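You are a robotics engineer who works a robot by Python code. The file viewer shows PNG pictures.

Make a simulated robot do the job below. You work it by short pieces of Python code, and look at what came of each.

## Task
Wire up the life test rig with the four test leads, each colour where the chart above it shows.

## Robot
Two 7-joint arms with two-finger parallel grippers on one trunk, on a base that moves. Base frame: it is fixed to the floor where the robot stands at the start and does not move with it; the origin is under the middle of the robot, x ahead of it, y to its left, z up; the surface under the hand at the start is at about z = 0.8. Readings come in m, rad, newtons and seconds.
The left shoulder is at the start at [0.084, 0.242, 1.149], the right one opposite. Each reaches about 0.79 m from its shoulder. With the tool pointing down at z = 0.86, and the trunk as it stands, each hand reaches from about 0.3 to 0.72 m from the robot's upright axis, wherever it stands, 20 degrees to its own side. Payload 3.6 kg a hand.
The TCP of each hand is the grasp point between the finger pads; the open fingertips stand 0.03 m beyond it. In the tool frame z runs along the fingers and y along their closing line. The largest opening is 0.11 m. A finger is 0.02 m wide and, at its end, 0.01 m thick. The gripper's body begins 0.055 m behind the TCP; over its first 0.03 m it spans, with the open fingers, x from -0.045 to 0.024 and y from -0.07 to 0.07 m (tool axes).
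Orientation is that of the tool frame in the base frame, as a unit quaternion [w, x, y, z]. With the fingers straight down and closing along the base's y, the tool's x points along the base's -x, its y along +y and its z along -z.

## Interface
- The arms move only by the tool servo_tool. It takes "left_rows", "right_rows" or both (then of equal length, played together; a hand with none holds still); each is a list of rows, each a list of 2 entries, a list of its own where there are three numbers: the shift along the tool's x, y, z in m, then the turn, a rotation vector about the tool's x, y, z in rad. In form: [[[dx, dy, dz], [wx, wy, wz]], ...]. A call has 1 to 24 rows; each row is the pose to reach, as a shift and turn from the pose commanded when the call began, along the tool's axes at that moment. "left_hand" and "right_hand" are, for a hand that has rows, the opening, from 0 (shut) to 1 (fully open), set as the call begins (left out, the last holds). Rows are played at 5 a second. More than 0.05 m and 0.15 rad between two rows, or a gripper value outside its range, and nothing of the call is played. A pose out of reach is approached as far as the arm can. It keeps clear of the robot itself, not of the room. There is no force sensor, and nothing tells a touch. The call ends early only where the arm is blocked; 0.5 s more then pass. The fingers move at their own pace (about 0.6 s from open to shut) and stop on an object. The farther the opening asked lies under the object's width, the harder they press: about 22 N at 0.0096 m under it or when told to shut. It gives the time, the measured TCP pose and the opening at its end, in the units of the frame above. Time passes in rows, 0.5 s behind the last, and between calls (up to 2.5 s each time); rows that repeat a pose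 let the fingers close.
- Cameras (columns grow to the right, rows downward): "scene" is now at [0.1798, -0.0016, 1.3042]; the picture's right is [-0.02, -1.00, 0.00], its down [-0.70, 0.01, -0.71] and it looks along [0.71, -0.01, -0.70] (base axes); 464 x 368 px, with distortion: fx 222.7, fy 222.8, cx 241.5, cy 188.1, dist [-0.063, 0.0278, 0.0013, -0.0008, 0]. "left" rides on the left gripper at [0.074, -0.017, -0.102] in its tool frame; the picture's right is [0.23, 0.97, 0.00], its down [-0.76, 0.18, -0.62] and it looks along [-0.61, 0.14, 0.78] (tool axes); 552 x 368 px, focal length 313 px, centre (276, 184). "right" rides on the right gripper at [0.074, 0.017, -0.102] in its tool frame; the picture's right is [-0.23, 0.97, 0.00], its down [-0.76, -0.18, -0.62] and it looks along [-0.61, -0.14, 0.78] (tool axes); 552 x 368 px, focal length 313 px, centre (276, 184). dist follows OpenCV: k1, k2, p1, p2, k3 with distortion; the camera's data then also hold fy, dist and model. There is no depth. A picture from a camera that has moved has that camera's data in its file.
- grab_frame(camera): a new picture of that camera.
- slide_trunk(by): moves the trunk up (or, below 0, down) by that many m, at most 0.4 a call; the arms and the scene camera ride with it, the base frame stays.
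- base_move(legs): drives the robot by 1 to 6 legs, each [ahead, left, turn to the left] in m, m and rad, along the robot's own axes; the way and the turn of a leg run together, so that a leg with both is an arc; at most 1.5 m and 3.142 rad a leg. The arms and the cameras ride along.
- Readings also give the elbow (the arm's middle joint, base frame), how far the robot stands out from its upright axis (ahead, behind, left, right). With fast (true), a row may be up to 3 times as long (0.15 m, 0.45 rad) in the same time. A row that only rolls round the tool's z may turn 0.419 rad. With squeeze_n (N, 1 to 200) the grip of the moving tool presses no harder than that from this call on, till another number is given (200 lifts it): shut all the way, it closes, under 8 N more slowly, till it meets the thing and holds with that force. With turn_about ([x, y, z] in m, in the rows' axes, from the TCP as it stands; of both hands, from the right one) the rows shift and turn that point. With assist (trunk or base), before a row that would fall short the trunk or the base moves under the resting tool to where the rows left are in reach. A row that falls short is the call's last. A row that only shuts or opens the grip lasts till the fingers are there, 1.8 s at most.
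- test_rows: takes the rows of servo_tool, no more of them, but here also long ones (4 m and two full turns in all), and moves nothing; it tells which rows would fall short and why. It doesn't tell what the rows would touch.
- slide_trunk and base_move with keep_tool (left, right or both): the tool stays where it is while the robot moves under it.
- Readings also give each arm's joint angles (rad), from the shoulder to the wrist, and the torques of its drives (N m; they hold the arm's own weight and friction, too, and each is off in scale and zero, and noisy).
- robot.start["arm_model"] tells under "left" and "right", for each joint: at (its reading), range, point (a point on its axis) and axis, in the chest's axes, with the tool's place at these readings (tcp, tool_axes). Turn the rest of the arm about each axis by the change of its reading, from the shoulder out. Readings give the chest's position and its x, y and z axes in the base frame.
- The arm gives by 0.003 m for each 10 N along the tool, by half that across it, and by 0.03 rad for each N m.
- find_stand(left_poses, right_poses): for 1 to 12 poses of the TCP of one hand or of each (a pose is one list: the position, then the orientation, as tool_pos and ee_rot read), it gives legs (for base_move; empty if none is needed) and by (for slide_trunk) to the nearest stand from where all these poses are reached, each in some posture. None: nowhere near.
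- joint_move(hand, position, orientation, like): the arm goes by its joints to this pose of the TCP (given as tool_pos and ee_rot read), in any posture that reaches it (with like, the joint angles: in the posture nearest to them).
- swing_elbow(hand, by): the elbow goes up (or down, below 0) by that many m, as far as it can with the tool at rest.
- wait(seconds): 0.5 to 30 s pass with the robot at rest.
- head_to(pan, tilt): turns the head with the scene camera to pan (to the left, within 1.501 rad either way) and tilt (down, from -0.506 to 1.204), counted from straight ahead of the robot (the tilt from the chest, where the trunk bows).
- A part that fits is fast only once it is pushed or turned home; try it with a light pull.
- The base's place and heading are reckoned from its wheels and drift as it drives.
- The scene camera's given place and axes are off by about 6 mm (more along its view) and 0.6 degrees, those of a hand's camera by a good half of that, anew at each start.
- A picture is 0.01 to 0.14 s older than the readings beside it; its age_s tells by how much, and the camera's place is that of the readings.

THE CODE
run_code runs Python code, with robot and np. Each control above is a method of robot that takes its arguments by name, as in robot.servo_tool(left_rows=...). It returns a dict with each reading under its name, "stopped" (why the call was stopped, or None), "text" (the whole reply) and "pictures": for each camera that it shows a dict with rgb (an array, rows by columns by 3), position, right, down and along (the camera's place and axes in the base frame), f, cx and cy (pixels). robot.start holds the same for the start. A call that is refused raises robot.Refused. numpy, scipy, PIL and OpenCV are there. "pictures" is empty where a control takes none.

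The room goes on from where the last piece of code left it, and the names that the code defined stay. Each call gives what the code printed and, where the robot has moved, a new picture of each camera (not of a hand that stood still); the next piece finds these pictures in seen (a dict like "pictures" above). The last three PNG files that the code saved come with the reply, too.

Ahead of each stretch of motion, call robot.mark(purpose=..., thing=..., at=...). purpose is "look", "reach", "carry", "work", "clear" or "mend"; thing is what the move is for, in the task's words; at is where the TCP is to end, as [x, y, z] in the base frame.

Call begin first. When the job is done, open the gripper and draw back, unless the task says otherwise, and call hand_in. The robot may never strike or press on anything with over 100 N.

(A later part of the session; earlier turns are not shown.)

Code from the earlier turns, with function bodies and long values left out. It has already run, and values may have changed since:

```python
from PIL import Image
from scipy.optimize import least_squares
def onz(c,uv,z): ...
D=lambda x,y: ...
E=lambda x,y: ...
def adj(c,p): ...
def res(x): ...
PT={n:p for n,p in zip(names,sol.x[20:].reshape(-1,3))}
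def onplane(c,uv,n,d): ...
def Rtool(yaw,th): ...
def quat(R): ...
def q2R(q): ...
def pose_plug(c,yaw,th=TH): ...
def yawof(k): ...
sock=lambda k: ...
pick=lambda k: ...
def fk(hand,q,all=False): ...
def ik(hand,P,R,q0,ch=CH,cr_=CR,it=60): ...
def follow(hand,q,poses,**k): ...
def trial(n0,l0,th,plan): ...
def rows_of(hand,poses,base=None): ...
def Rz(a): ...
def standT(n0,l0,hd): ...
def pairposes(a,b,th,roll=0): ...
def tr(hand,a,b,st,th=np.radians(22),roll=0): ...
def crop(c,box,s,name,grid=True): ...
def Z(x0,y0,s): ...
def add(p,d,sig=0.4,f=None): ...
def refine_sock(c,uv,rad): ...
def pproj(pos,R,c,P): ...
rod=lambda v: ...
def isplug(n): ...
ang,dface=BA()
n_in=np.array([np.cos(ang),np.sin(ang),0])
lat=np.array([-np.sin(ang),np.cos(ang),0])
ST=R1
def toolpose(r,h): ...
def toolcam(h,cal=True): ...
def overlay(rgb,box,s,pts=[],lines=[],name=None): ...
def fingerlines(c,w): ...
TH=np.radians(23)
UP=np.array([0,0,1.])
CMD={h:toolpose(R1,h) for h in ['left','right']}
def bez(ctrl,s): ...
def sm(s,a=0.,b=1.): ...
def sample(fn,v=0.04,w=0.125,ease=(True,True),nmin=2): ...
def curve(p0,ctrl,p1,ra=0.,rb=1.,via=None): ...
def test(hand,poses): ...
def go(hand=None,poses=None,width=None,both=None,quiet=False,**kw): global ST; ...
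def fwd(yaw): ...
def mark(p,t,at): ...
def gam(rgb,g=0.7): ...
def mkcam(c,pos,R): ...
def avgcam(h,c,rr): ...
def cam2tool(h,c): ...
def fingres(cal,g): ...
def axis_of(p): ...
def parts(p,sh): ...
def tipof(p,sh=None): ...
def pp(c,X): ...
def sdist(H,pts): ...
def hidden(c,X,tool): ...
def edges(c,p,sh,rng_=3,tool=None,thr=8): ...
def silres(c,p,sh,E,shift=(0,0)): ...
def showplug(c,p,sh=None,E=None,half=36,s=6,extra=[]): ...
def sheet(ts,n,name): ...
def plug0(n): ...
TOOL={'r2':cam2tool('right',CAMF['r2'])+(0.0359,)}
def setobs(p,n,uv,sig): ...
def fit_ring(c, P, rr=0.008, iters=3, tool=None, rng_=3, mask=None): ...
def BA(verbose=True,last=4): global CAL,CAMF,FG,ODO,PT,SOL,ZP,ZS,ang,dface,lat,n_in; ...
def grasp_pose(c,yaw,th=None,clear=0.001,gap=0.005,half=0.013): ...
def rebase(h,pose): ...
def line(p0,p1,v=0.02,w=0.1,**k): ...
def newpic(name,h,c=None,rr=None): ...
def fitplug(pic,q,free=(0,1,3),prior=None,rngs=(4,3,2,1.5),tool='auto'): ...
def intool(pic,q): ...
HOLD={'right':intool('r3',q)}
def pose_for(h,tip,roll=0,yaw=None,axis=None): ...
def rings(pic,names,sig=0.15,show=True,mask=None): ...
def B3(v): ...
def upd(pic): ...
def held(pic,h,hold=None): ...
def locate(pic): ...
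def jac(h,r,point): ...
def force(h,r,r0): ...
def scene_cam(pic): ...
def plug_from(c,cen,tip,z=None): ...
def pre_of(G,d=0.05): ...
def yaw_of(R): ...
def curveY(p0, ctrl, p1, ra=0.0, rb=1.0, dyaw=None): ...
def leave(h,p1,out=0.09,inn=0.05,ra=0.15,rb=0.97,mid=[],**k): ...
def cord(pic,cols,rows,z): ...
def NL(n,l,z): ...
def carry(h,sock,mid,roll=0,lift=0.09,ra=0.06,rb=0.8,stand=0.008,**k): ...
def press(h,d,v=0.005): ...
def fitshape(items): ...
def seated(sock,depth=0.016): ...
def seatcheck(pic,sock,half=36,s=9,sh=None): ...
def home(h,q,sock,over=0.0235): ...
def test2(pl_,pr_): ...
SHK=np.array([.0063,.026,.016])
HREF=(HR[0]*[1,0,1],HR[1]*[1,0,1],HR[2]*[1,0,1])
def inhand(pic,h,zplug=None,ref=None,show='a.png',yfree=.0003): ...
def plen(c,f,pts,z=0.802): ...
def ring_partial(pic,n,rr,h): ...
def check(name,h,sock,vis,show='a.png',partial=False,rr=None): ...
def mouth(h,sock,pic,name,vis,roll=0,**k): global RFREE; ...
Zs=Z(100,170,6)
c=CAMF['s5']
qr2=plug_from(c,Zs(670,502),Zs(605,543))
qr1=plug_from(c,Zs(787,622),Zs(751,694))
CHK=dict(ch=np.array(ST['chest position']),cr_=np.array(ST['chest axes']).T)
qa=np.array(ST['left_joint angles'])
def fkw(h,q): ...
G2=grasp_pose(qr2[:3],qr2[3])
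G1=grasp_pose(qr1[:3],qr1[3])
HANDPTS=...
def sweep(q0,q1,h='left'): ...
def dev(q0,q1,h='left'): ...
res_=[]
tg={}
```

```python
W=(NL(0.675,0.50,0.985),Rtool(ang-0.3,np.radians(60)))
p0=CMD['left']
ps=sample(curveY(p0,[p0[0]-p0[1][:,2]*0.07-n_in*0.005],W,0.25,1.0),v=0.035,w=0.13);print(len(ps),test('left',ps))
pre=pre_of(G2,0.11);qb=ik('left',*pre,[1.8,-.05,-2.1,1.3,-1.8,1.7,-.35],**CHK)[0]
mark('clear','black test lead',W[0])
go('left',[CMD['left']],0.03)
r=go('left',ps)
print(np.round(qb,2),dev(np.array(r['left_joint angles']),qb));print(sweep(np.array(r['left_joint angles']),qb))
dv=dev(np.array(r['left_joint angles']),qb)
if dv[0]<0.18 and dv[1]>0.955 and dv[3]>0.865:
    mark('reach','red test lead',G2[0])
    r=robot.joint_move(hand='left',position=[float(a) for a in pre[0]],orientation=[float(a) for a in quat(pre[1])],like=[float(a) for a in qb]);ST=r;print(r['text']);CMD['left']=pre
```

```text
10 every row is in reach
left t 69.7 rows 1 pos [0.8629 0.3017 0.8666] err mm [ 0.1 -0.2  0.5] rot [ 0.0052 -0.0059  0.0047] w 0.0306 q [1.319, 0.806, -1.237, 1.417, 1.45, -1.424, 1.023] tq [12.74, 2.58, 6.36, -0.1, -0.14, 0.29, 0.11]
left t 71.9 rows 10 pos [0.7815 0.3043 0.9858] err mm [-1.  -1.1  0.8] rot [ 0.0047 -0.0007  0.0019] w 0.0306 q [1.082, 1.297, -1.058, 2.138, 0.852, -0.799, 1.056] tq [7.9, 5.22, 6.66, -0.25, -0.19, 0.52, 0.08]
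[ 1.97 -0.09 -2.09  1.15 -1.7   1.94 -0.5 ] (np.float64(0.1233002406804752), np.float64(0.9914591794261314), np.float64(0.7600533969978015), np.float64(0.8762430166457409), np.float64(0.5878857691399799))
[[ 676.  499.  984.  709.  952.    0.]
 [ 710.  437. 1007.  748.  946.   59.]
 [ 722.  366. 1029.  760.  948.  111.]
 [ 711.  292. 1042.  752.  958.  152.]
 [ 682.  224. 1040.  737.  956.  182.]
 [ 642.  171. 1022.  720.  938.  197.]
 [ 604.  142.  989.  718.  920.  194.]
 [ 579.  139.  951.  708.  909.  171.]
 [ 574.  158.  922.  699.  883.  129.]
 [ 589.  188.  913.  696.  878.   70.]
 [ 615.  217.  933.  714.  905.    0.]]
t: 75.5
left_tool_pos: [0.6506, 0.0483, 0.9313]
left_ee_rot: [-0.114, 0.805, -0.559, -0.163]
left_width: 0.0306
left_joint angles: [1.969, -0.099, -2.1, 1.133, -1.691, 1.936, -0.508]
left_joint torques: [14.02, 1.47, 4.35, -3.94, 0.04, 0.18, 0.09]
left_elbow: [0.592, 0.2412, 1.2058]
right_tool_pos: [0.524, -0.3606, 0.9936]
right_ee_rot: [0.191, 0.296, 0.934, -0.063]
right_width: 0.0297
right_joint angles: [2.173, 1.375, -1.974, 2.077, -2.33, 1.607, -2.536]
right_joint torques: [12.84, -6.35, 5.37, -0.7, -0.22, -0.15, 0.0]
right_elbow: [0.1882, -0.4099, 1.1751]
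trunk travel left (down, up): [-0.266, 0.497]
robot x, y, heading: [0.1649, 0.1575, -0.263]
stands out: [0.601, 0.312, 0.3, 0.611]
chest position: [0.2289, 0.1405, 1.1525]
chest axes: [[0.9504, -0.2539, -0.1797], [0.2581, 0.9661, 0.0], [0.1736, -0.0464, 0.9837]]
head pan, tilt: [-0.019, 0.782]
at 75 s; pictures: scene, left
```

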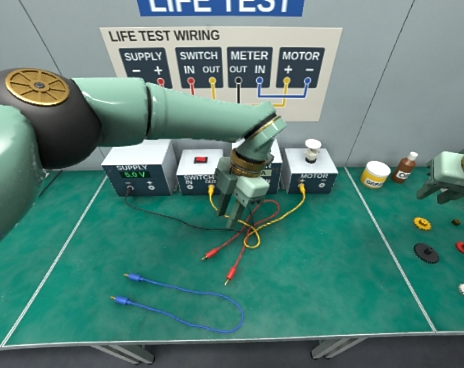

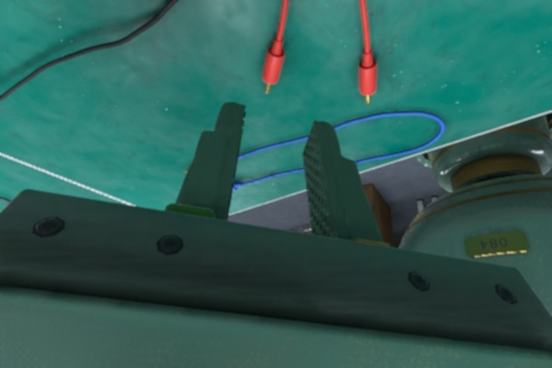

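```python
c=newpic('l10','left');SH=np.array([.0064,.026,.016]);ts=[]
out=[]
for q0,uv in [(qr2,(273.5,67)),(qr1,(368,78))]:
    q=q0.copy();q[:3]=onz(c,uv,ZP);q,E_,rms,sd=fitplug('l10',q,rngs=(3,2.5,2,1.5));print(q,rms,B3(q[:3]-q0[:3]),q[3]-q0[3]);ts.append(showplug(c,q,E=E_,half=36,s=8));out.append(q)
    qq,_,rms,sd=fitplug('l10',q,free=(0,1,2,3));print('free z',qq[2],rms)
sheet(ts,2,'a.png')
print(B3(TOOL['l10'][0]-CMD['left'][0]))
```

```text
[0.6312 0.1042 0.8055 1.9435 0.    ] 0.5745329332081942 [-0.33  3.5   0.  ] 0.017963441413097136
free z 0.8074762131987095 0.5990327353280858
[0.567  0.07   0.8055 2.3743 0.    ] 0.6645246276812228 [-1.38  2.02  0.  ] -0.05630243399014612
free z 0.8045875176256503 0.5755659053470245
[ 0.71  0.56 -0.71]
at 75 s; pictures: a.png
```

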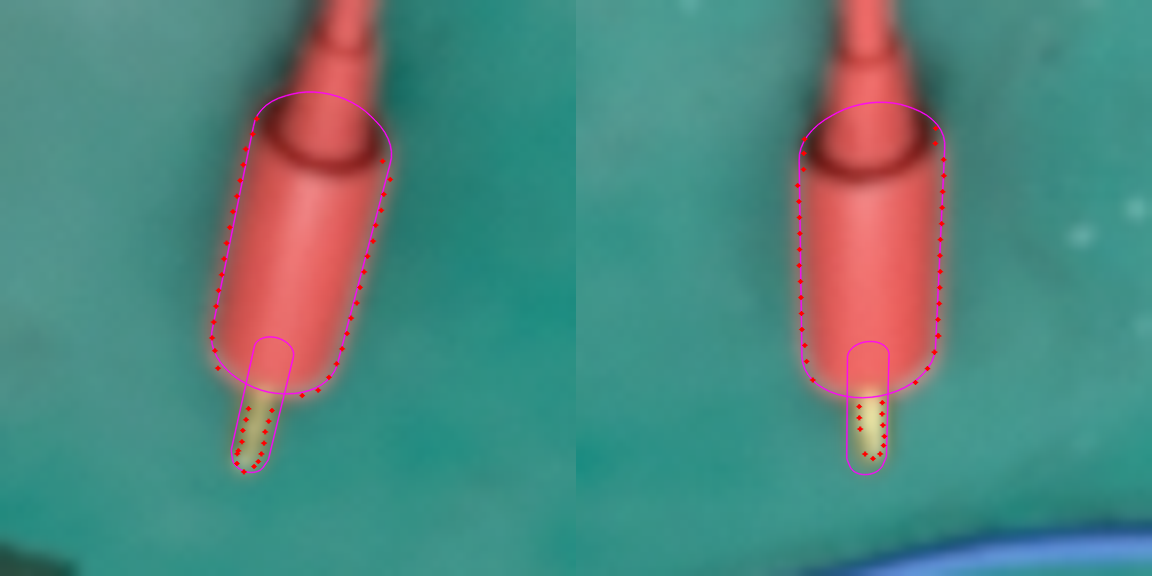

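```python
qr2,qr1=out
rebase('left',TOOL['l10'][:2])
G=grasp_pose(qr2[:3],qr2[3],clear=0.0007,gap=0.0045);print(G[0]);ps=line(CMD['left'],G,v=0.028);print(test('left',ps))
go('left',ps)
r=go('left',[G],0.0)
c=newpic('l11','left',robot.grab_frame(camera='left')['pictures']['left']);print(TOOL['l11'][0])
HL=HOLD['left']
HOLD['left']=inhand('l11','left',ZP+0.0002,ref=HREF)
```

```text
rebase [ 0.8  0.4 -0.7] [ 0.0003 -0.0018  0.001 ]
[0.6358 0.0926 0.8313]
every row is in reach
left t 77.1 rows 7 pos [0.6363 0.0914 0.8313] err mm [ 0.5 -1.2  0. ] rot [-0.0036  0.0034 -0.0002] w 0.0306 q [1.792, 0.019, -2.138, 1.293, -1.768, 1.716, -0.295] tq [14.32, 0.85, 4.46, -2.34, 0.07, 0.36, 0.15]
left t 77.7 rows 1 pos [0.6358 0.091  0.8319] err mm [ 0.  -1.6  0.6] rot [-0.002   0.0023 -0.0005] w 0.0117 q [1.792, 0.016, -2.14, 1.29, -1.77, 1.716, -0.297] tq [13.75, 0.36, 4.92, -2.46, 0.22, 0.29, 0.08]
[0.6367 0.0921 0.8321]
edges 12 9 shift [ 2.39 -0.81] in tool (array([-0.0037, -0.0007,  0.0302]), array([-0.9207,  0.    ,  0.3904]), array([-0.0304, -0.0007,  0.0415]))
at 78 s; pictures: scene, left, a.png
```

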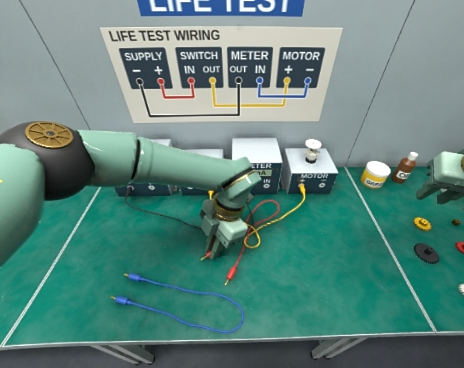

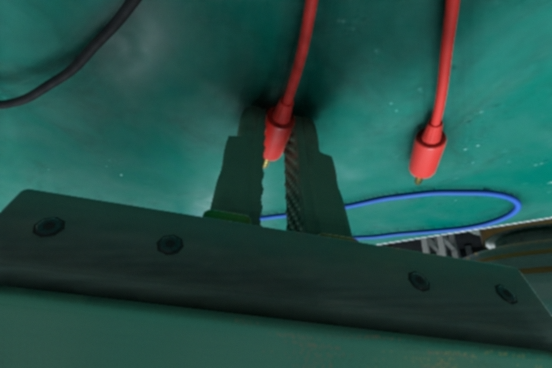

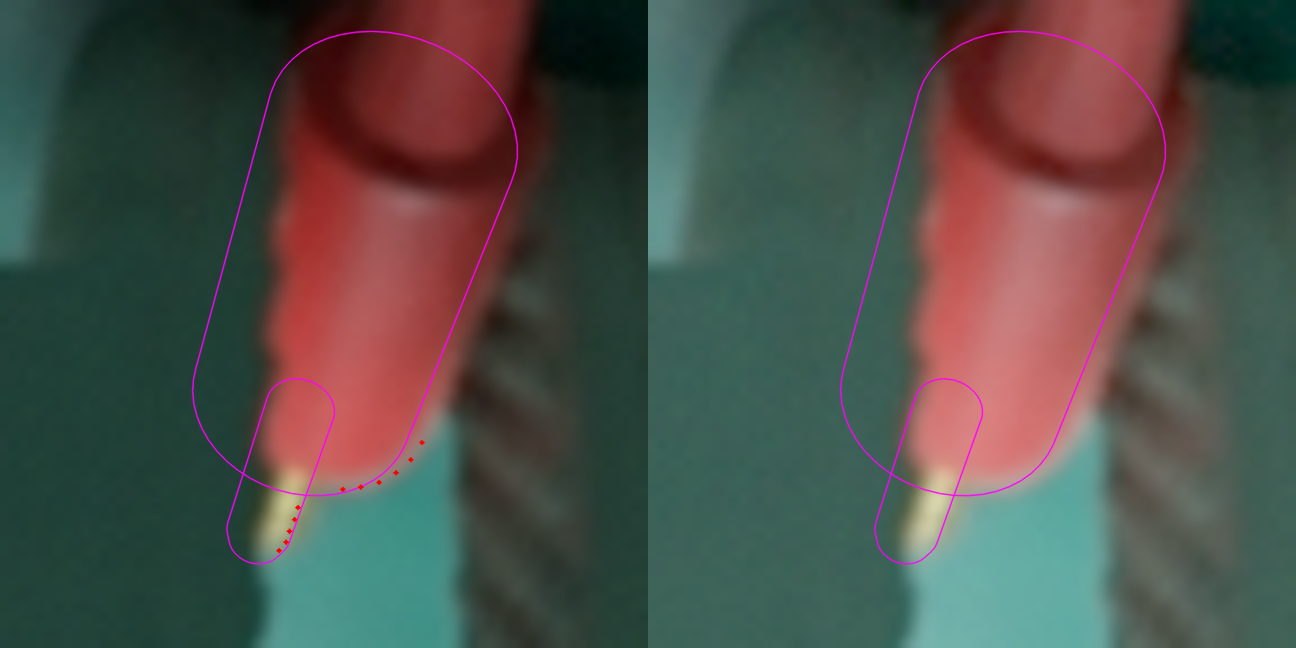

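```python
def rearring(c,q,r=None,s=None):
    a=axis_of(q);u=np.cross(UP,a);u/=np.linalg.norm(u);v=np.cross(a,u);ph=np.linspace(0,2*np.pi,49)
    return pp(c,q[:3]-a*(s or .013)+(r or SH[0]-.0006)*(np.cos(ph)[:,None]*u+np.sin(ph)[:,None]*v))
c=CAMF['l11']
q1,E_,rms,sd=fitplug('l11',qr1,rngs=(4,3,2));print('r1',q1,B3(q1[:3]-qr1[:3]),rms)
q1b,E_,rms,sd=fitplug('l11',q1,free=(0,1,3,4));print('r1 pitch',q1b,rms,sd)
ts=[showplug(c,q1,half=40,s=7,extra=[rearring(c,q1)])]
q=held('l11','left');ts.append(showplug(c,q,half=40,s=7,extra=[rearring(c,q)]))
SH=SHK;q=held('l3','left',HL);ts.append(showplug(CAMF['l3'],q,half=40,s=7,extra=[rearring(CAMF['l3'],q)]));SH=np.array([.0064,.026,.016])
ts.append(showplug(CAMF['l10'],qr2,half=20,s=14,extra=[rearring(CAMF['l10'],qr2)]))
sheet(ts,2,'a.png')
crop(gam(c['rgb'],.7),(235,85,325,185),11,'b.png')
```

```text
r1 [0.5657 0.0694 0.8055 2.3931 0.    ] [-1.14 -0.87  0.  ] 0.5135249115916463
r1 pitch [ 0.565   0.07    0.8055  2.4018 -0.0369] 0.40364569649388016 [0.0001 0.0001 0.002  0.0041]
at 78 s; pictures: a.png, b.png
```

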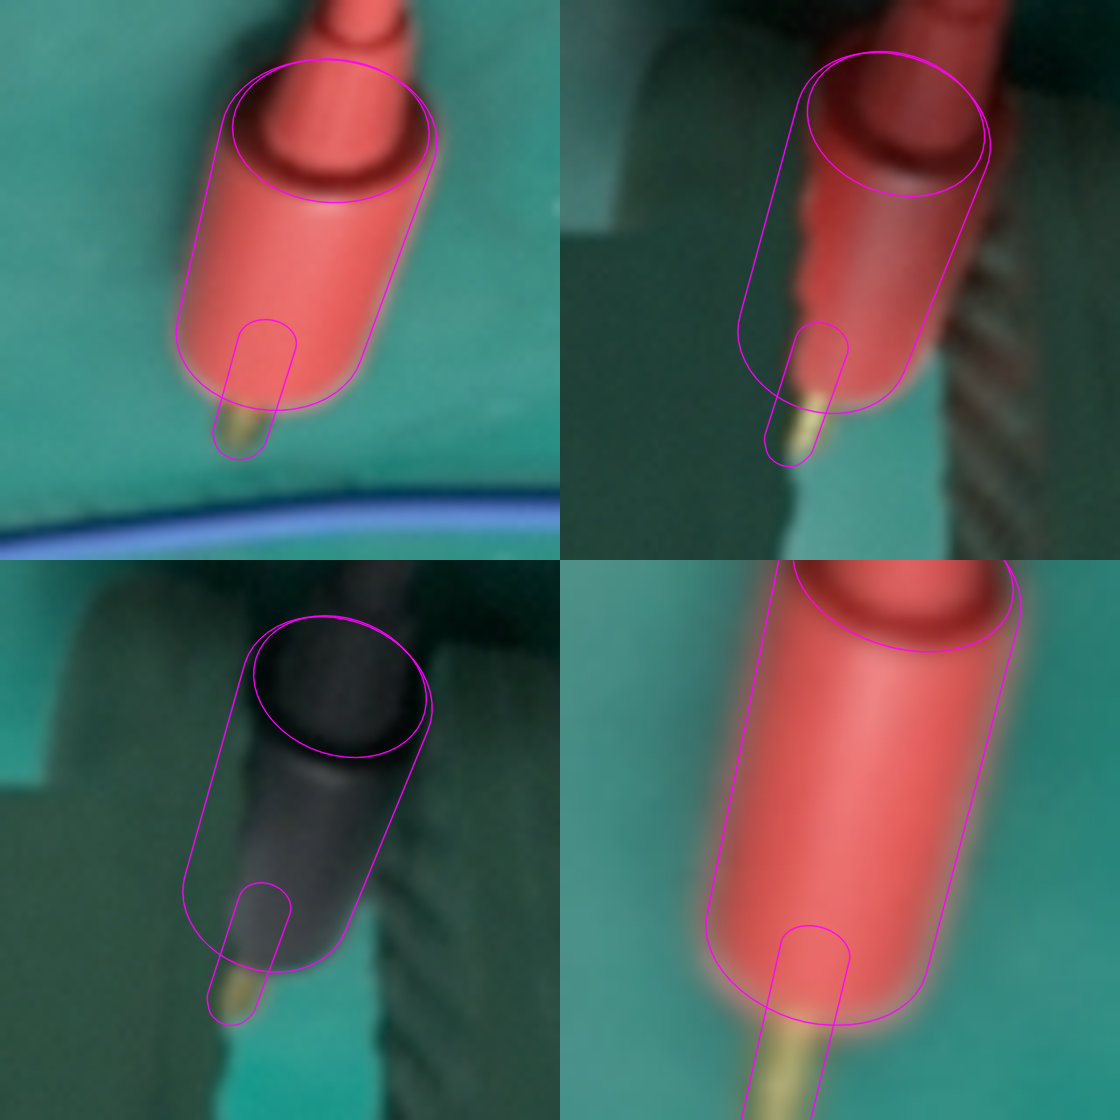

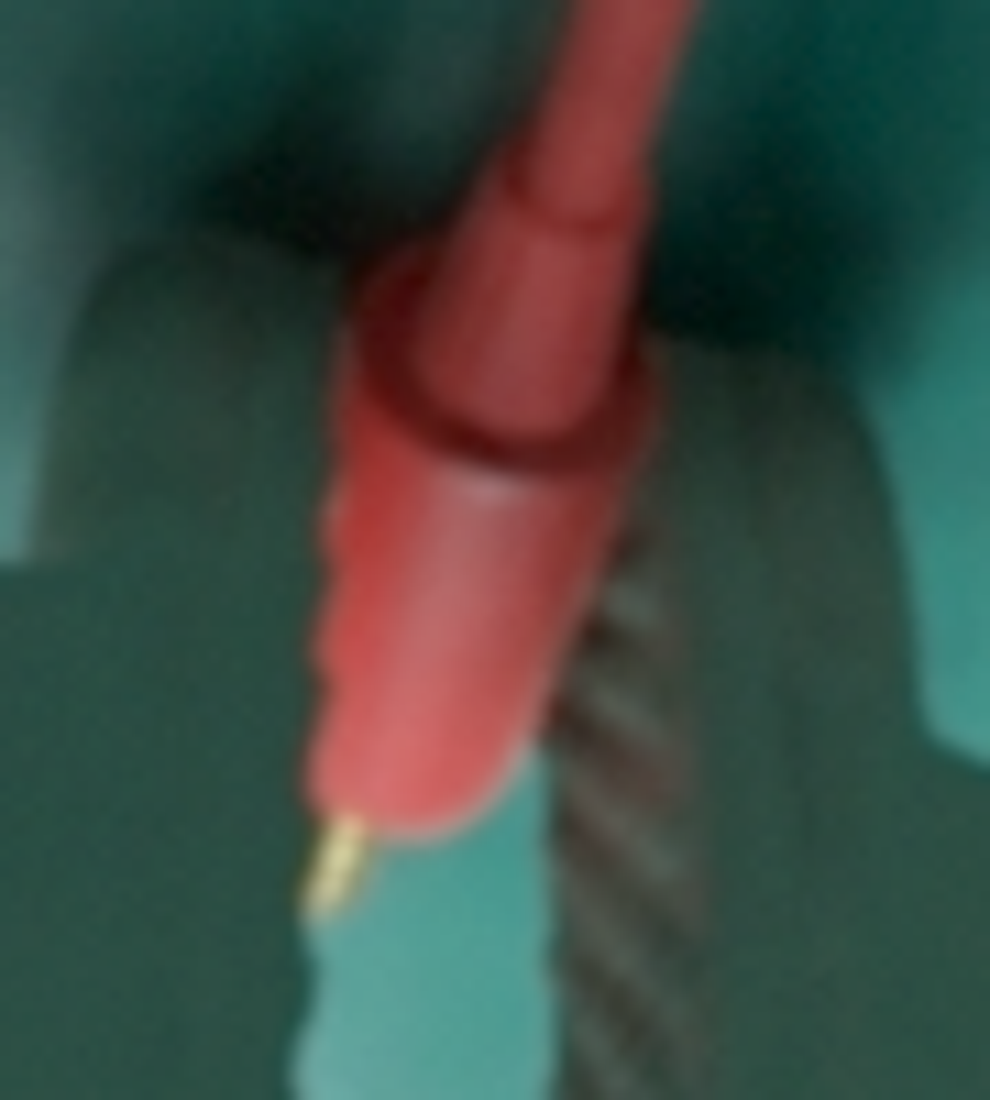

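```python
def shifted(H,ax=0,y=None):
    c_,a_,t_=[v.copy() for v in H];c_+=a_*ax;t_+=a_*ax
    if y is not None: c_[1]=t_[1]=y
    return c_,a_,t_
H0=HOLD['left'];ts=[]
for ax in (-0.001,-0.002):
    q=held('l11','left',shifted(H0,ax,0.0002));ts.append(showplug(dict(c,rgb=gam(c['rgb'],.8)),q,half=36,s=9,extra=[rearring(c,q)]))
sheet(ts,2,'a.png')
```

```text
at 78 s; pictures: a.png
```

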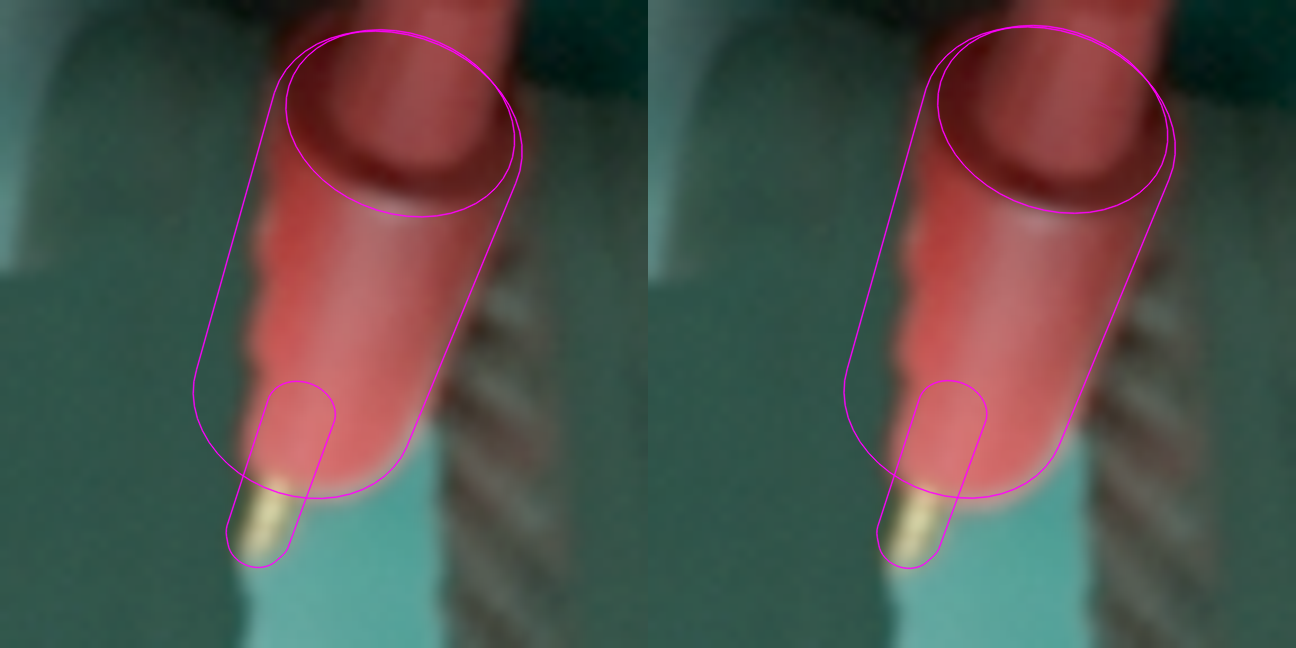

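```python
HOLD['left']=shifted(H0,-0.0013,0.0002)
rebase('left',TOOL['l11'][:2])
ps=carry('left','swIN',[NL(0.585,0.31,0.92),NL(0.64,0.36,0.91)],lift=0.07,ra=0.04,rb=0.82);print(len(ps),test('left',ps+[pose_for('left',PT['swIN']+n_in*.025)]))
print(np.array([np.r_[B3(p[0]),np.degrees(yaw_of(p[1])-ang)] for p in ps]).round()[::2])
```

```text
rebase [ 0.9 -0.5  0.8] [-0.001   0.0015 -0.0004]
22 every row is in reach
[[590. 256. 840. 127.]
 [591. 268. 876. 116.]
 [597. 285. 893. 102.]
 [605. 300. 900.  88.]
 [615. 313. 902.  73.]
 [627. 324. 900.  59.]
 [640. 332. 897.  45.]
 [655. 337. 891.  31.]
 [672. 340. 883.  17.]
 [693. 340. 874.   2.]
 [728. 338. 866.  -0.]]
at 78 s; pictures: scene
```

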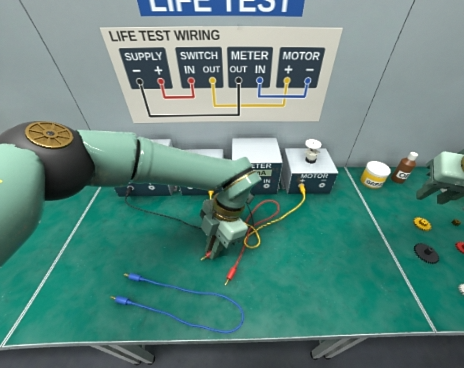

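```python
mark('carry','red test lead',pose_for('left',PT['swIN']+n_in*0.016)[0])
r=go('left',ps);RFREE=r
q=check('l12','left','swIN',['sup+'],partial=True)
```

```text
left t 82.8 rows 22 pos [0.7938 0.1321 0.8638] err mm [-2.3 -2.  -1.9] rot [ 0.0016  0.0025 -0.0026] w 0.0117 q [1.939, 0.37, -2.224, 1.504, -2.037, 0.979, -2.124] tq [15.44, 0.9, 5.55, -3.13, -0.11, -0.16, 0.08]
sup+ d mm [-1.01  0.45] r 9.33 rms 0.067 60
locate [-0.48  0.49 -0.11] [0.     0.0001 0.0007] rms 0.09
swIN partial d mm [-0.   -0.11 -0.2 ] free r 9.47 19 rms 0.029
locate [-0.29  0.61 -0.08] [-0.0008  0.0003  0.001 ] rms 0.21
tip-socket [-10.23  -0.9   -1.3 ] yaw,pitch -0.0007 -0.0016 tool-cmd [-2.19 -0.83 -1.24]
at 83 s; pictures: scene, left, a.png
```

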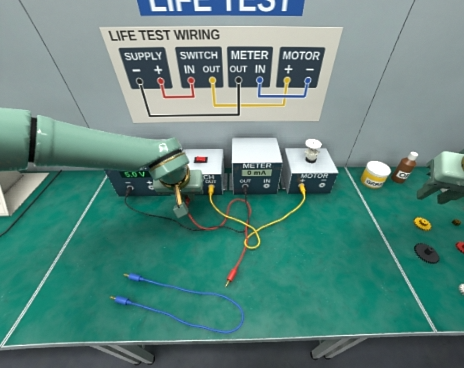

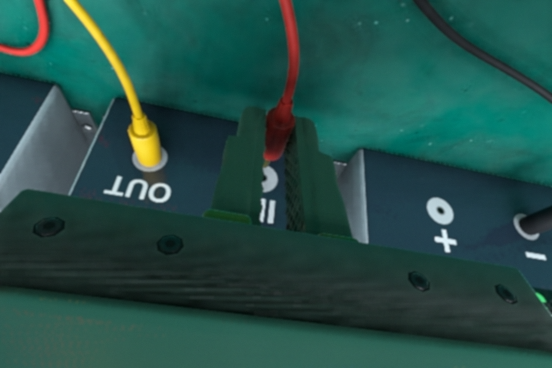

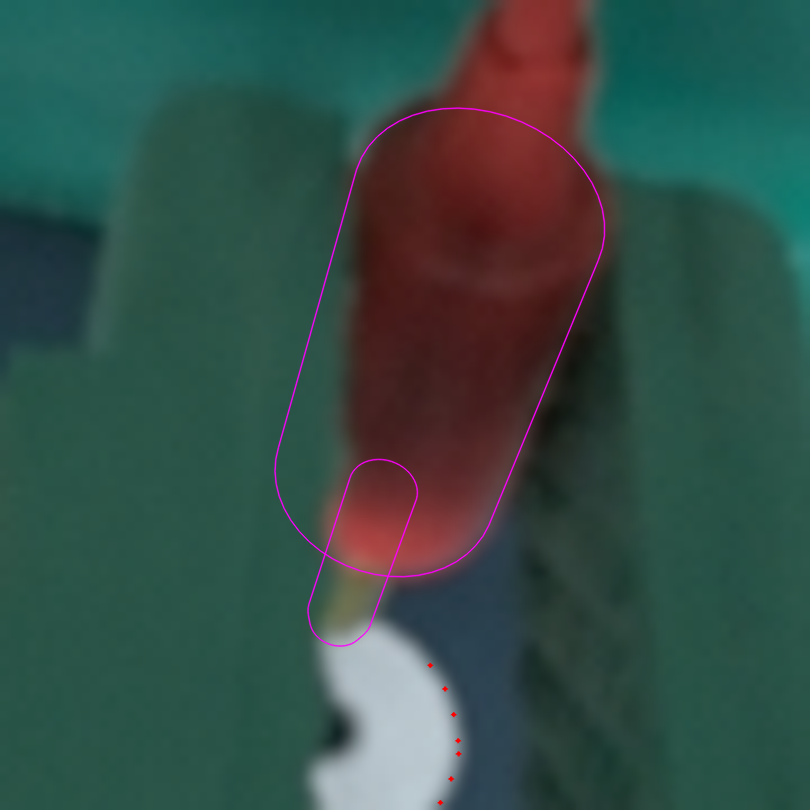

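```python
mark('work','red test lead',pose_for('left',PT['swIN']+n_in*0.016)[0])
q=mouth('left','swIN','l12','l13',['sup+'],partial=True)
```

```text
rebase [-2.3 -0.2 -1.2] [-0.0011  0.0019 -0.0007]
left t 83.8 rows 3 pos [0.8031 0.1332 0.8657] err mm [ 1.2  0.7 -0. ] rot [ 0.0016  0.0025 -0.0026] w 0.0117 q [1.932, 0.36, -2.217, 1.459, -2.005, 0.979, -2.173] tq [14.62, 0.04, 5.56, -3.22, -0.18, -0.24, 0.15]
sup+ d mm [-0.09  0.37] r 9.35 rms 0.077 60
locate [-0.12 -0.03 -0.24] [-0.0002  0.0002  0.0001] rms 0.04
swIN partial d mm [-0.    0.04 -0.23] free r 9.64 15 rms 0.045
locate [-0.08 -0.06 -0.1 ] [-0.0011  0.0003  0.0007] rms 0.23
tip-socket [-1.06  0.35  0.94] yaw,pitch -0.0015 -0.0025 tool-cmd [1.01 0.45 1.04]
at 84 s; pictures: scene, left, a.png
```

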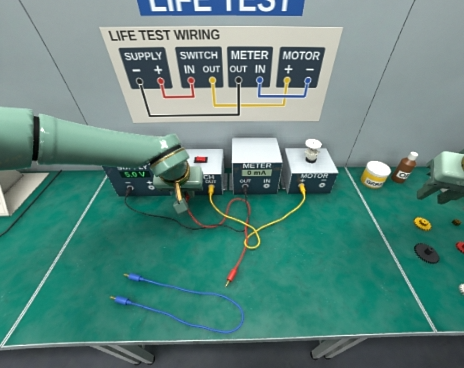

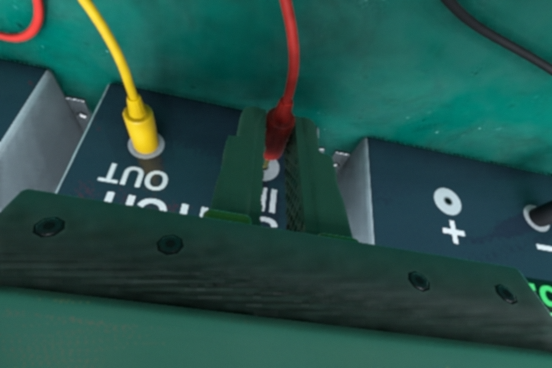

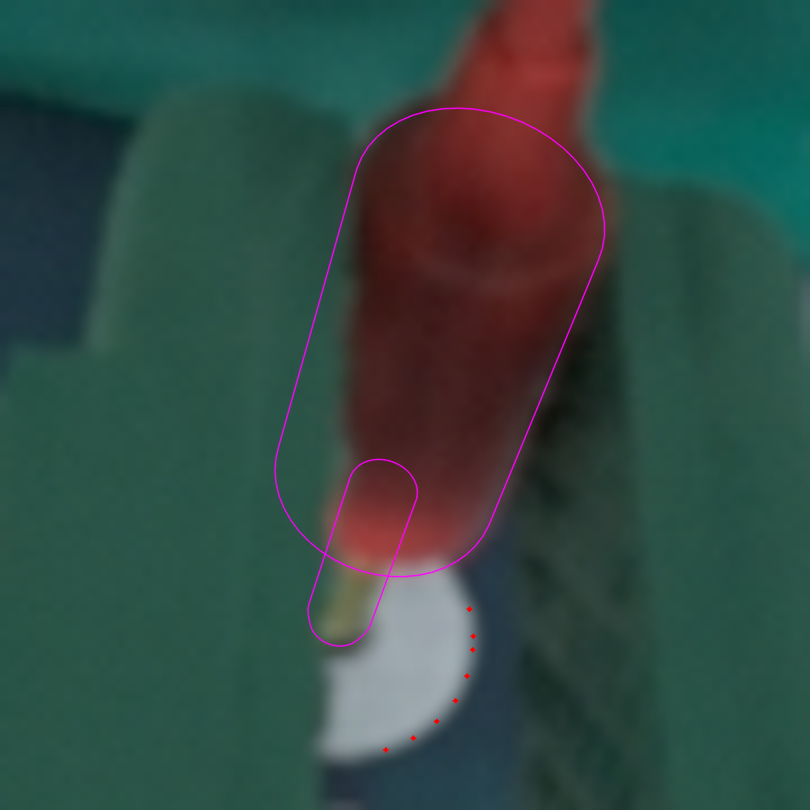

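```python
home('left',q,'swIN',over=0.0235)
q=check('l14','left','swIN',['sup+'])
```

```text
left t 85.7 rows 8 pos [0.823  0.1274 0.8656] err mm [-2.5  1.6  0.6] rot [0.0035 0.0109 0.004 ] w 0.0117 q [1.897, 0.323, -2.196, 1.333, -1.934, 0.983, -2.279] tq [18.94, 0.75, 6.95, -7.27, -1.03, -1.81, 0.1]
force [ 9.5 -1.9  1.1]
sup+ d mm [-1.27  1.08] r 9.27 rms 0.093 60
locate [-0.73  0.4  -0.43] [-0.0002  0.0003  0.0008] rms 0.11
tip-socket [18.66  0.62 -1.11] yaw,pitch 0.0038 -0.0119 tool-cmd [-3.58  0.74  0.15]
at 86 s; pictures: scene, left, a.png
```

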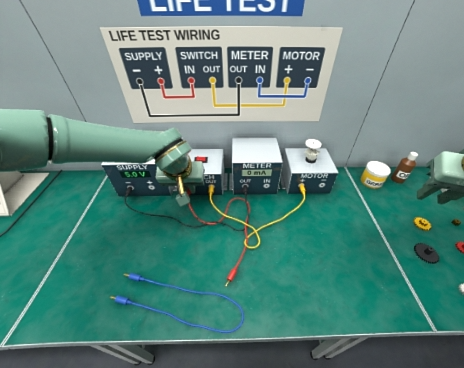

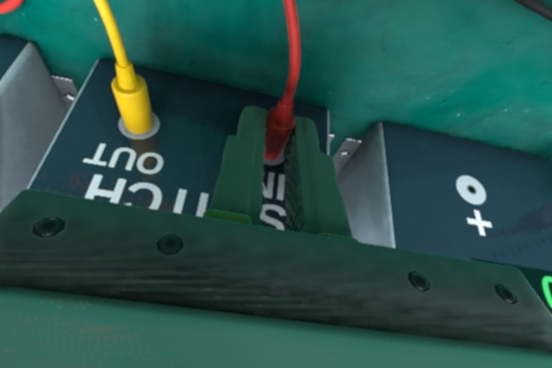

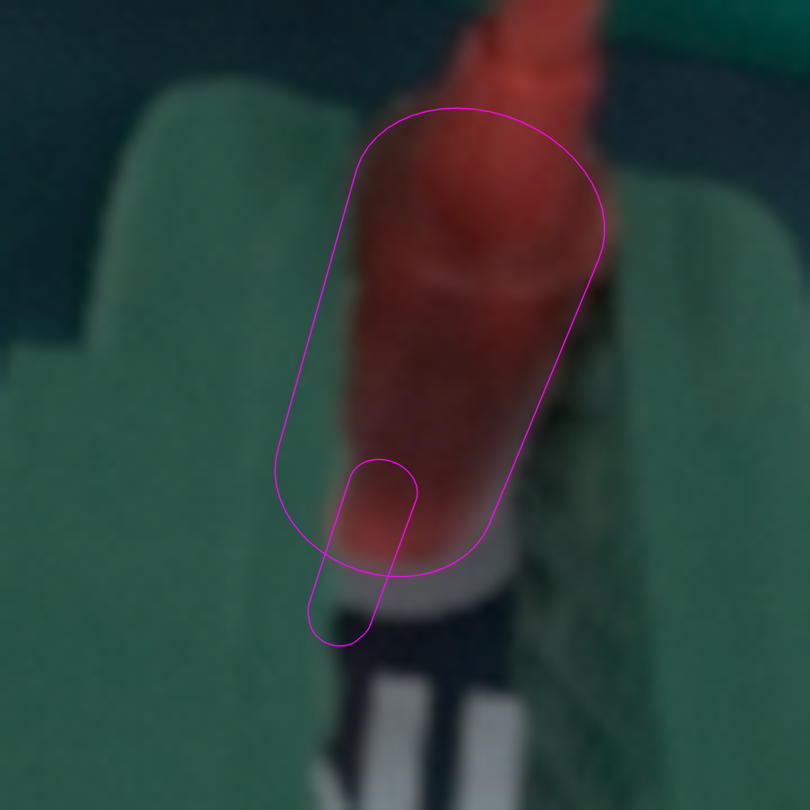

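```python
p0=CMD['left']
r=go('left',[(p0[0]+n_in*d,p0[1]) for d in (0.002,0.0025,-0.002,-0.0068)]);print('force',force('left',r,RFREE))
q=check('l15','left','swIN',['sup+'])
c=newpic('s6','scene',robot.grab_frame(camera='scene')['pictures']['scene']);c=scene_cam('s6');crop(c,(100,170,330,315),6,'b.png')
```

```text
left t 86.8 rows 4 pos [0.8227 0.1277 0.8651] err mm [3.7 0.1 0.1] rot [-0.0005 -0.0072  0.0016] w 0.0117 q [1.904, 0.335, -2.203, 1.365, -1.967, 0.969, -2.239] tq [15.23, 0.89, 4.91, -2.57, 0.13, 0.29, 0.1]
force [-4.   1.7  2.4]
sup+ d mm [0.82 0.94] r 9.32 rms 0.072 60
locate [ 0.08 -0.68 -0.88] [-0.0009  0.0004 -0.0002] rms 0.13
tip-socket [18.5   0.39 -0.73] yaw,pitch -0.0002 0.0063 tool-cmd [ 2.57  0.7  -0.25]
scene sway [-0.0002  0.0008 -0.0008] 127
at 87 s; pictures: scene, a.png, b.png
```

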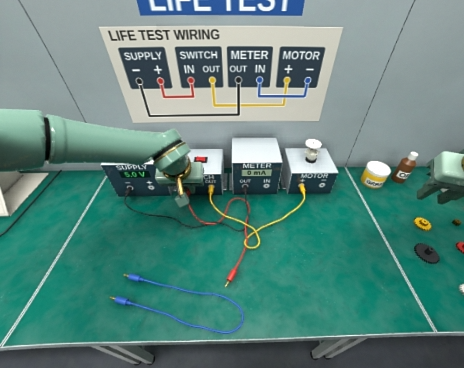

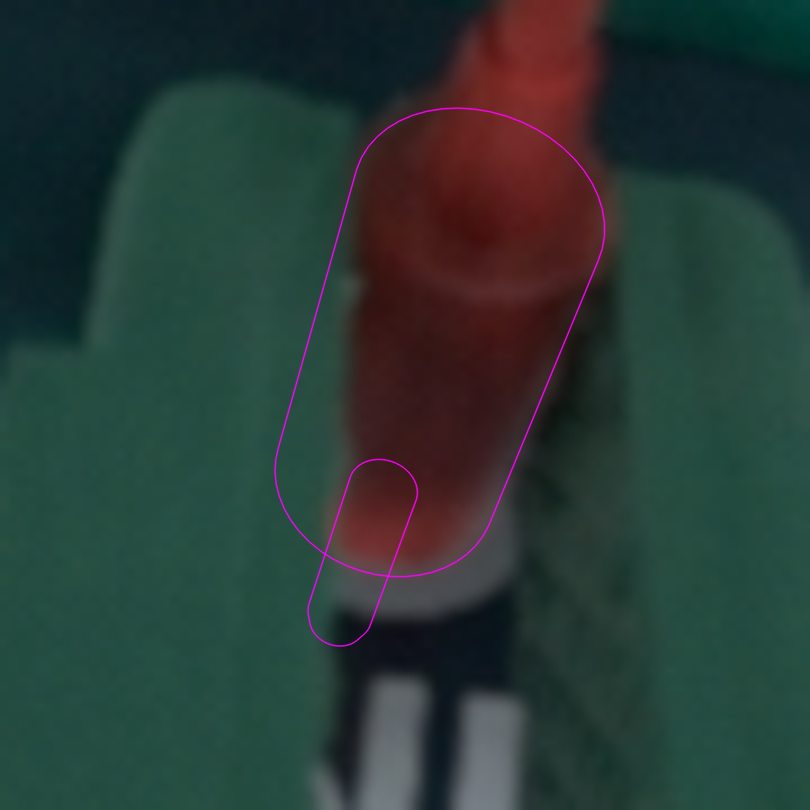

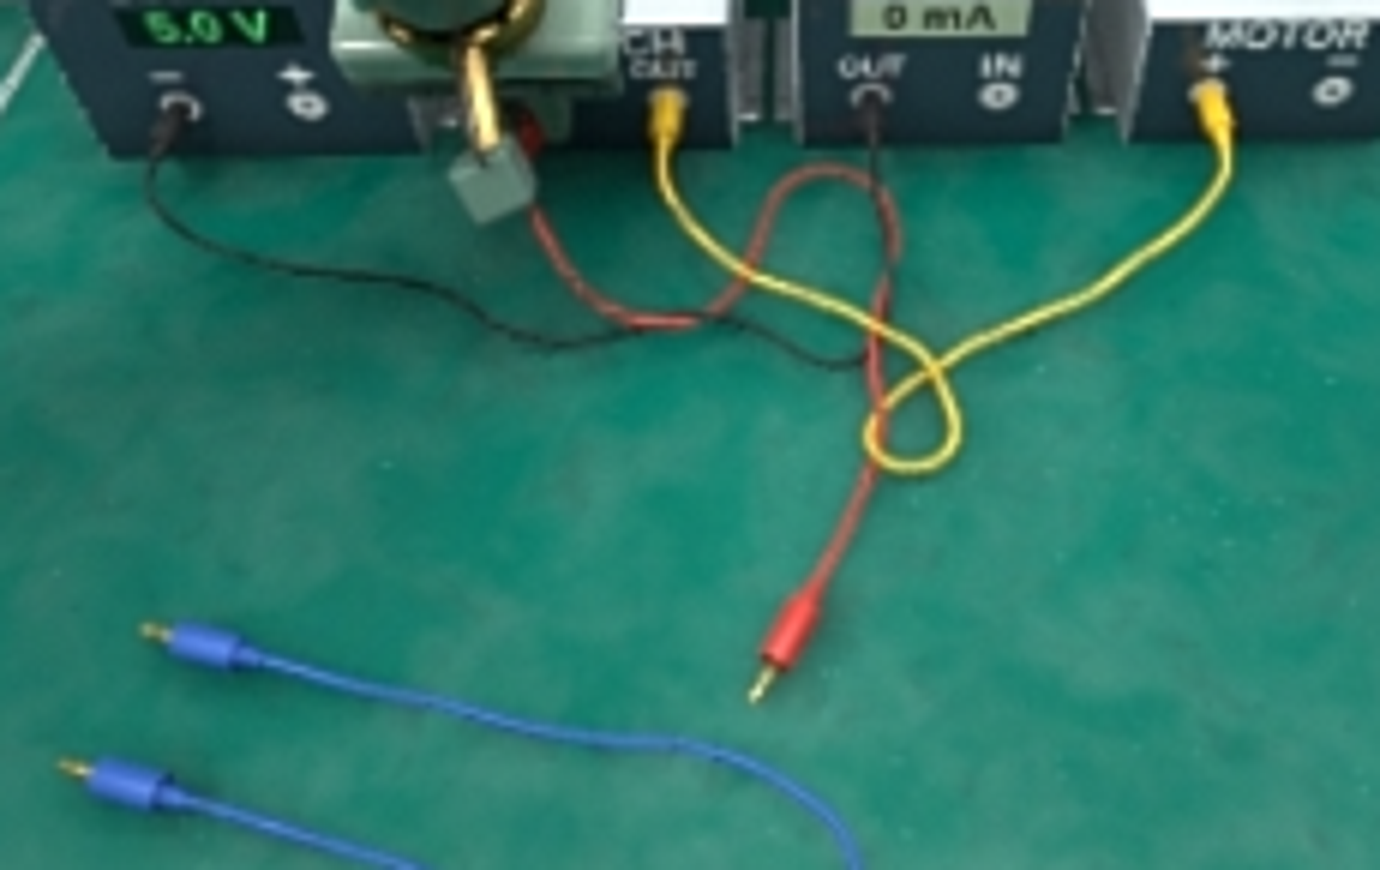

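```python
qr1s=plug_from(c,Zs(791,630),Zs(752,701))
qr1=qr1s.copy();qr1[:3]+=lat*0.002-n_in*0.001;qr1[3]-=0.04
G=grasp_pose(qr1[:3],qr1[3]);ps=leave('left',pre_of(G),out=0.11,mid=[NL(0.62,0.28,0.95)],ra=0.1);print(len(ps),test('left',ps+[G]))
print(np.array([np.r_[B3(p[0]),np.degrees(yaw_of(p[1])-ang)] for p in ps]).round()[::2])
mark('clear','red test lead',CMD['left'][0]-CMD['left'][1][:,2]*0.04)
go('left',[CMD['left']],0.03)
mark('reach','red test lead',G[0])
r=go('left',ps)
c=newpic('l16','left',robot.grab_frame(camera='left')['pictures']['left'])
def fitbody(pic,q,rngs=(5,4,3,2,1.5)):
    c=CAMF[pic];q=np.array(q,float);free=[0,1,3]
    for rg in rngs:
        E=edges(c,q,SH,rg,TOOL.get(pic));E[1]=E[1][:0]
        def mk(x): p=q.copy();p[free]=x[:3];return p
        s=least_squares(lambda x:np.r_[(silres(c,mk(x),SH,E)-x[3])/.3,x[3]/.3],np.r_[q[free],0],x_scale=[.001,.001,.05,.3],loss='soft_l1',f_scale=1.5);q=mk(s.x)
    print('fit',q,'bloom',round(s.x[3],2),'rms',np.sqrt(np.mean(s.fun**2)).round(2));return q,E
q,E_=fitbody('l16',qr1);print(B3(q[:3]-qr1[:3]));Image.fromarray(showplug(c,q,E=E_,half=50,s=7,extra=[rearring(c,q)])).save('a.png')
```

```text
len 0.0303 yaw rel 152.1 [526.6  212.65 805.54]
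24 every row is in reach
[[752. 338. 873.  -0.]
 [718. 329. 915.   7.]
 [692. 316. 930.  22.]
 [670. 301. 937.  36.]
 [652. 287. 939.  51.]
 [635. 272. 938.  66.]
 [619. 256. 934.  81.]
 [604. 241. 929.  95.]
 [590. 227. 922. 110.]
 [577. 213. 912. 125.]
 [565. 201. 898. 140.]
 [556. 198. 883. 150.]]
left t 87.4 rows 1 pos [0.8196 0.1277 0.866 ] err mm [0.6 0.1 1. ] rot [ 0.0012  0.0029 -0.0004] w 0.0305 q [1.908, 0.335, -2.201, 1.367, -1.955, 0.976, -2.251] tq [15.3, 0.39, 5.33, -3.84, -0.04, -0.13, 0.06]
left t 92.6 rows 24 pos [0.5863 0.0459 0.8764] err mm [ 0.  -0.2 -1.2] rot [0.0046 0.0004 0.0006] w 0.0305 q [1.798, -0.003, -1.962, 1.326, -1.726, 1.826, 0.129] tq [13.77, 1.21, 5.38, -2.36, 0.24, 0.32, 0.1]
fit [0.5629 0.069  0.8055 2.3881 0.    ] bloom -0.01 rms 1.03
[-0.52 -0.35  0.  ]
at 93 s; pictures: scene, left, a.png
```

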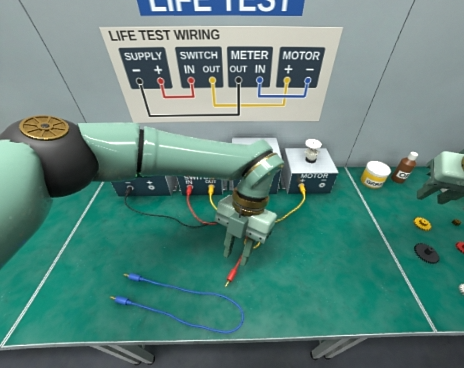

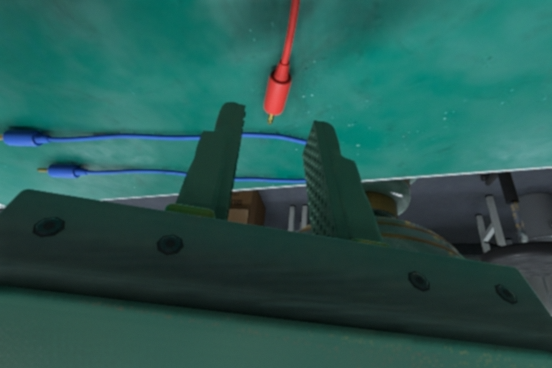

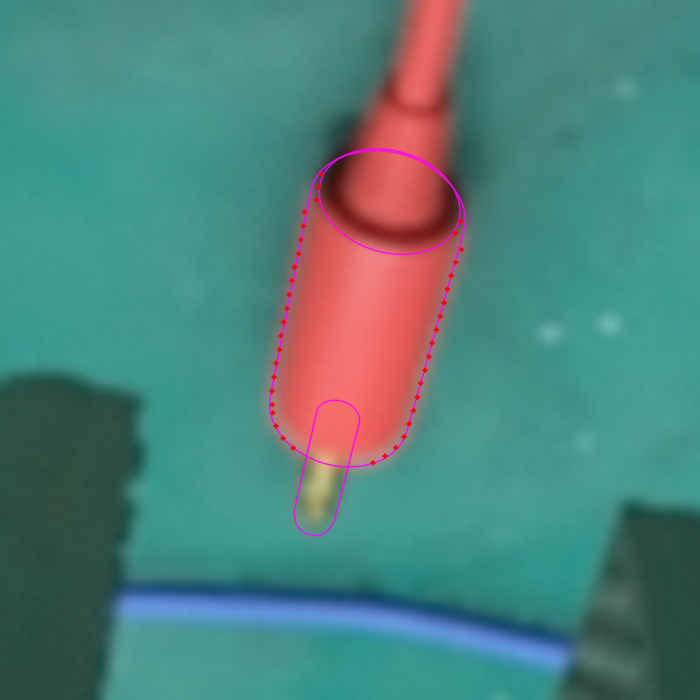

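```python
qr1=q
rebase('left',TOOL['l16'][:2])
G=grasp_pose(qr1[:3],qr1[3],clear=0.0007,gap=0.005);print(G[0]);ps=line(CMD['left'],G,v=0.022)
go('left',ps)
r=go('left',[G],0.0)
c=newpic('l17','left',robot.grab_frame(camera='left')['pictures']['left']);print(TOOL['l17'][0])
HL2=HOLD['left']
def onlevel(pic,h,H,z):
    q=held(pic,h,H);o=CAMF[pic]['position'];t=tipof(q);q[:3]+=(t-o)*((z-o[2])/(t[2]-o[2])-1);q[4]=0;q[2]=z;return intool(pic,q)
H=onlevel('l17','left',HL2,ZP+0.0007);print(H)
ts=[]
for p,Hh in [('l11',HL2),('l17',H)]:
    q=held(p,'left',Hh);ts.append(showplug(dict(CAMF[p],rgb=gam(CAMF[p]['rgb'],.8)),q,half=36,s=9,extra=[rearring(CAMF[p],q)]))
sheet(ts,2,'a.png')
```

```text
rebase [ 0.   0.4 -0.1] [0.0053 0.0004 0.0003]
[0.5723 0.0602 0.8313]
left t 94.1 rows 5 pos [0.573  0.061  0.8319] err mm [0.7 0.8 0.6] rot [-0.0007 -0.0005  0.0009] w 0.0305 q [1.689, 0.042, -1.963, 1.381, -1.794, 1.742, 0.241] tq [13.4, -0.09, 5.43, -1.99, 0.24, 0.23, 0.06]
left t 94.7 rows 1 pos [0.5728 0.0608 0.8318] err mm [0.5 0.6 0.5] rot [-0.0007 -0.0005  0.0009] w 0.0117 q [1.689, 0.04, -1.963, 1.379, -1.792, 1.742, 0.241] tq [13.7, -0.14, 5.61, -1.85, 0.23, 0.34, 0.12]
[0.573  0.0607 0.8327]
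(array([-0.0027,  0.0002,  0.0299]), array([-0.9205,  0.    ,  0.3908]), array([-0.0294,  0.0002,  0.0412]))
at 95 s; pictures: scene, left, a.png
```

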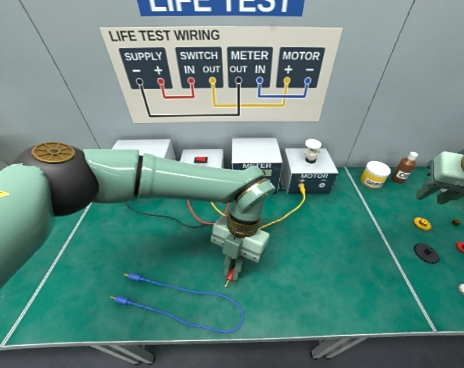

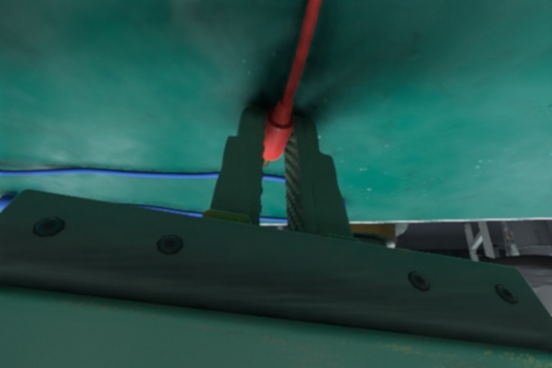

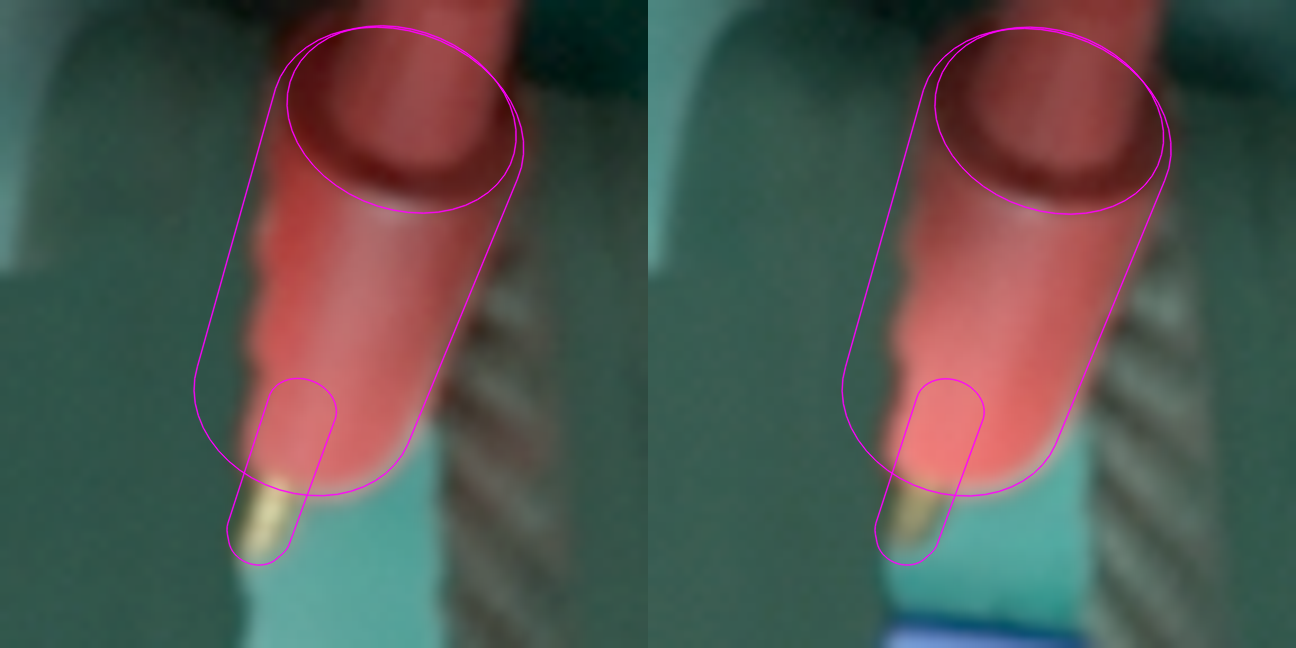

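```python
def alongray(h,H,d):
    o=toolcam(h)['position'];u=(H[2]-o)/np.linalg.norm(H[2]-o);return H[0]+u*d,H[1],H[2]+u*d
HOLD['left']=shifted(alongray('left',HL2,-0.0012),-0.0004);print(HOLD['left'])
P,R,_=TOOL['l17'];rebase('left',(P-UP*0.0005,R))
ps=carry('left','sup+',[NL(0.55,0.28,0.94),NL(0.61,0.40,0.93)],lift=0.08,ra=0.04,rb=0.84);print(len(ps),test('left',ps+[pose_for('left',PT['sup+']+n_in*.025)]))
print(np.array([np.r_[B3(p[0]),np.degrees(yaw_of(p[1])-ang)] for p in ps]).round()[::2])
```

```text
(array([-0.0014,  0.0001,  0.0285]), array([-0.9207,  0.    ,  0.3904]), array([-0.0281,  0.0001,  0.0399]))
rebase [0.7 0.5 1. ] [-0.0002  0.0003  0.0012]
25 every row is in reach
[[537. 209. 840. 152.]
 [541. 224. 880. 142.]
 [550. 250. 901. 127.]
 [561. 277. 911. 113.]
 [575. 305. 915.  98.]
 [589. 332. 915.  83.]
 [605. 358. 912.  69.]
 [623. 382. 906.  54.]
 [641. 405. 899.  40.]
 [660. 425. 890.  25.]
 [682. 441. 879.  10.]
 [714. 453. 867.  -0.]
 [734. 454. 865.  -0.]]
at 95 s; pictures: scene
```

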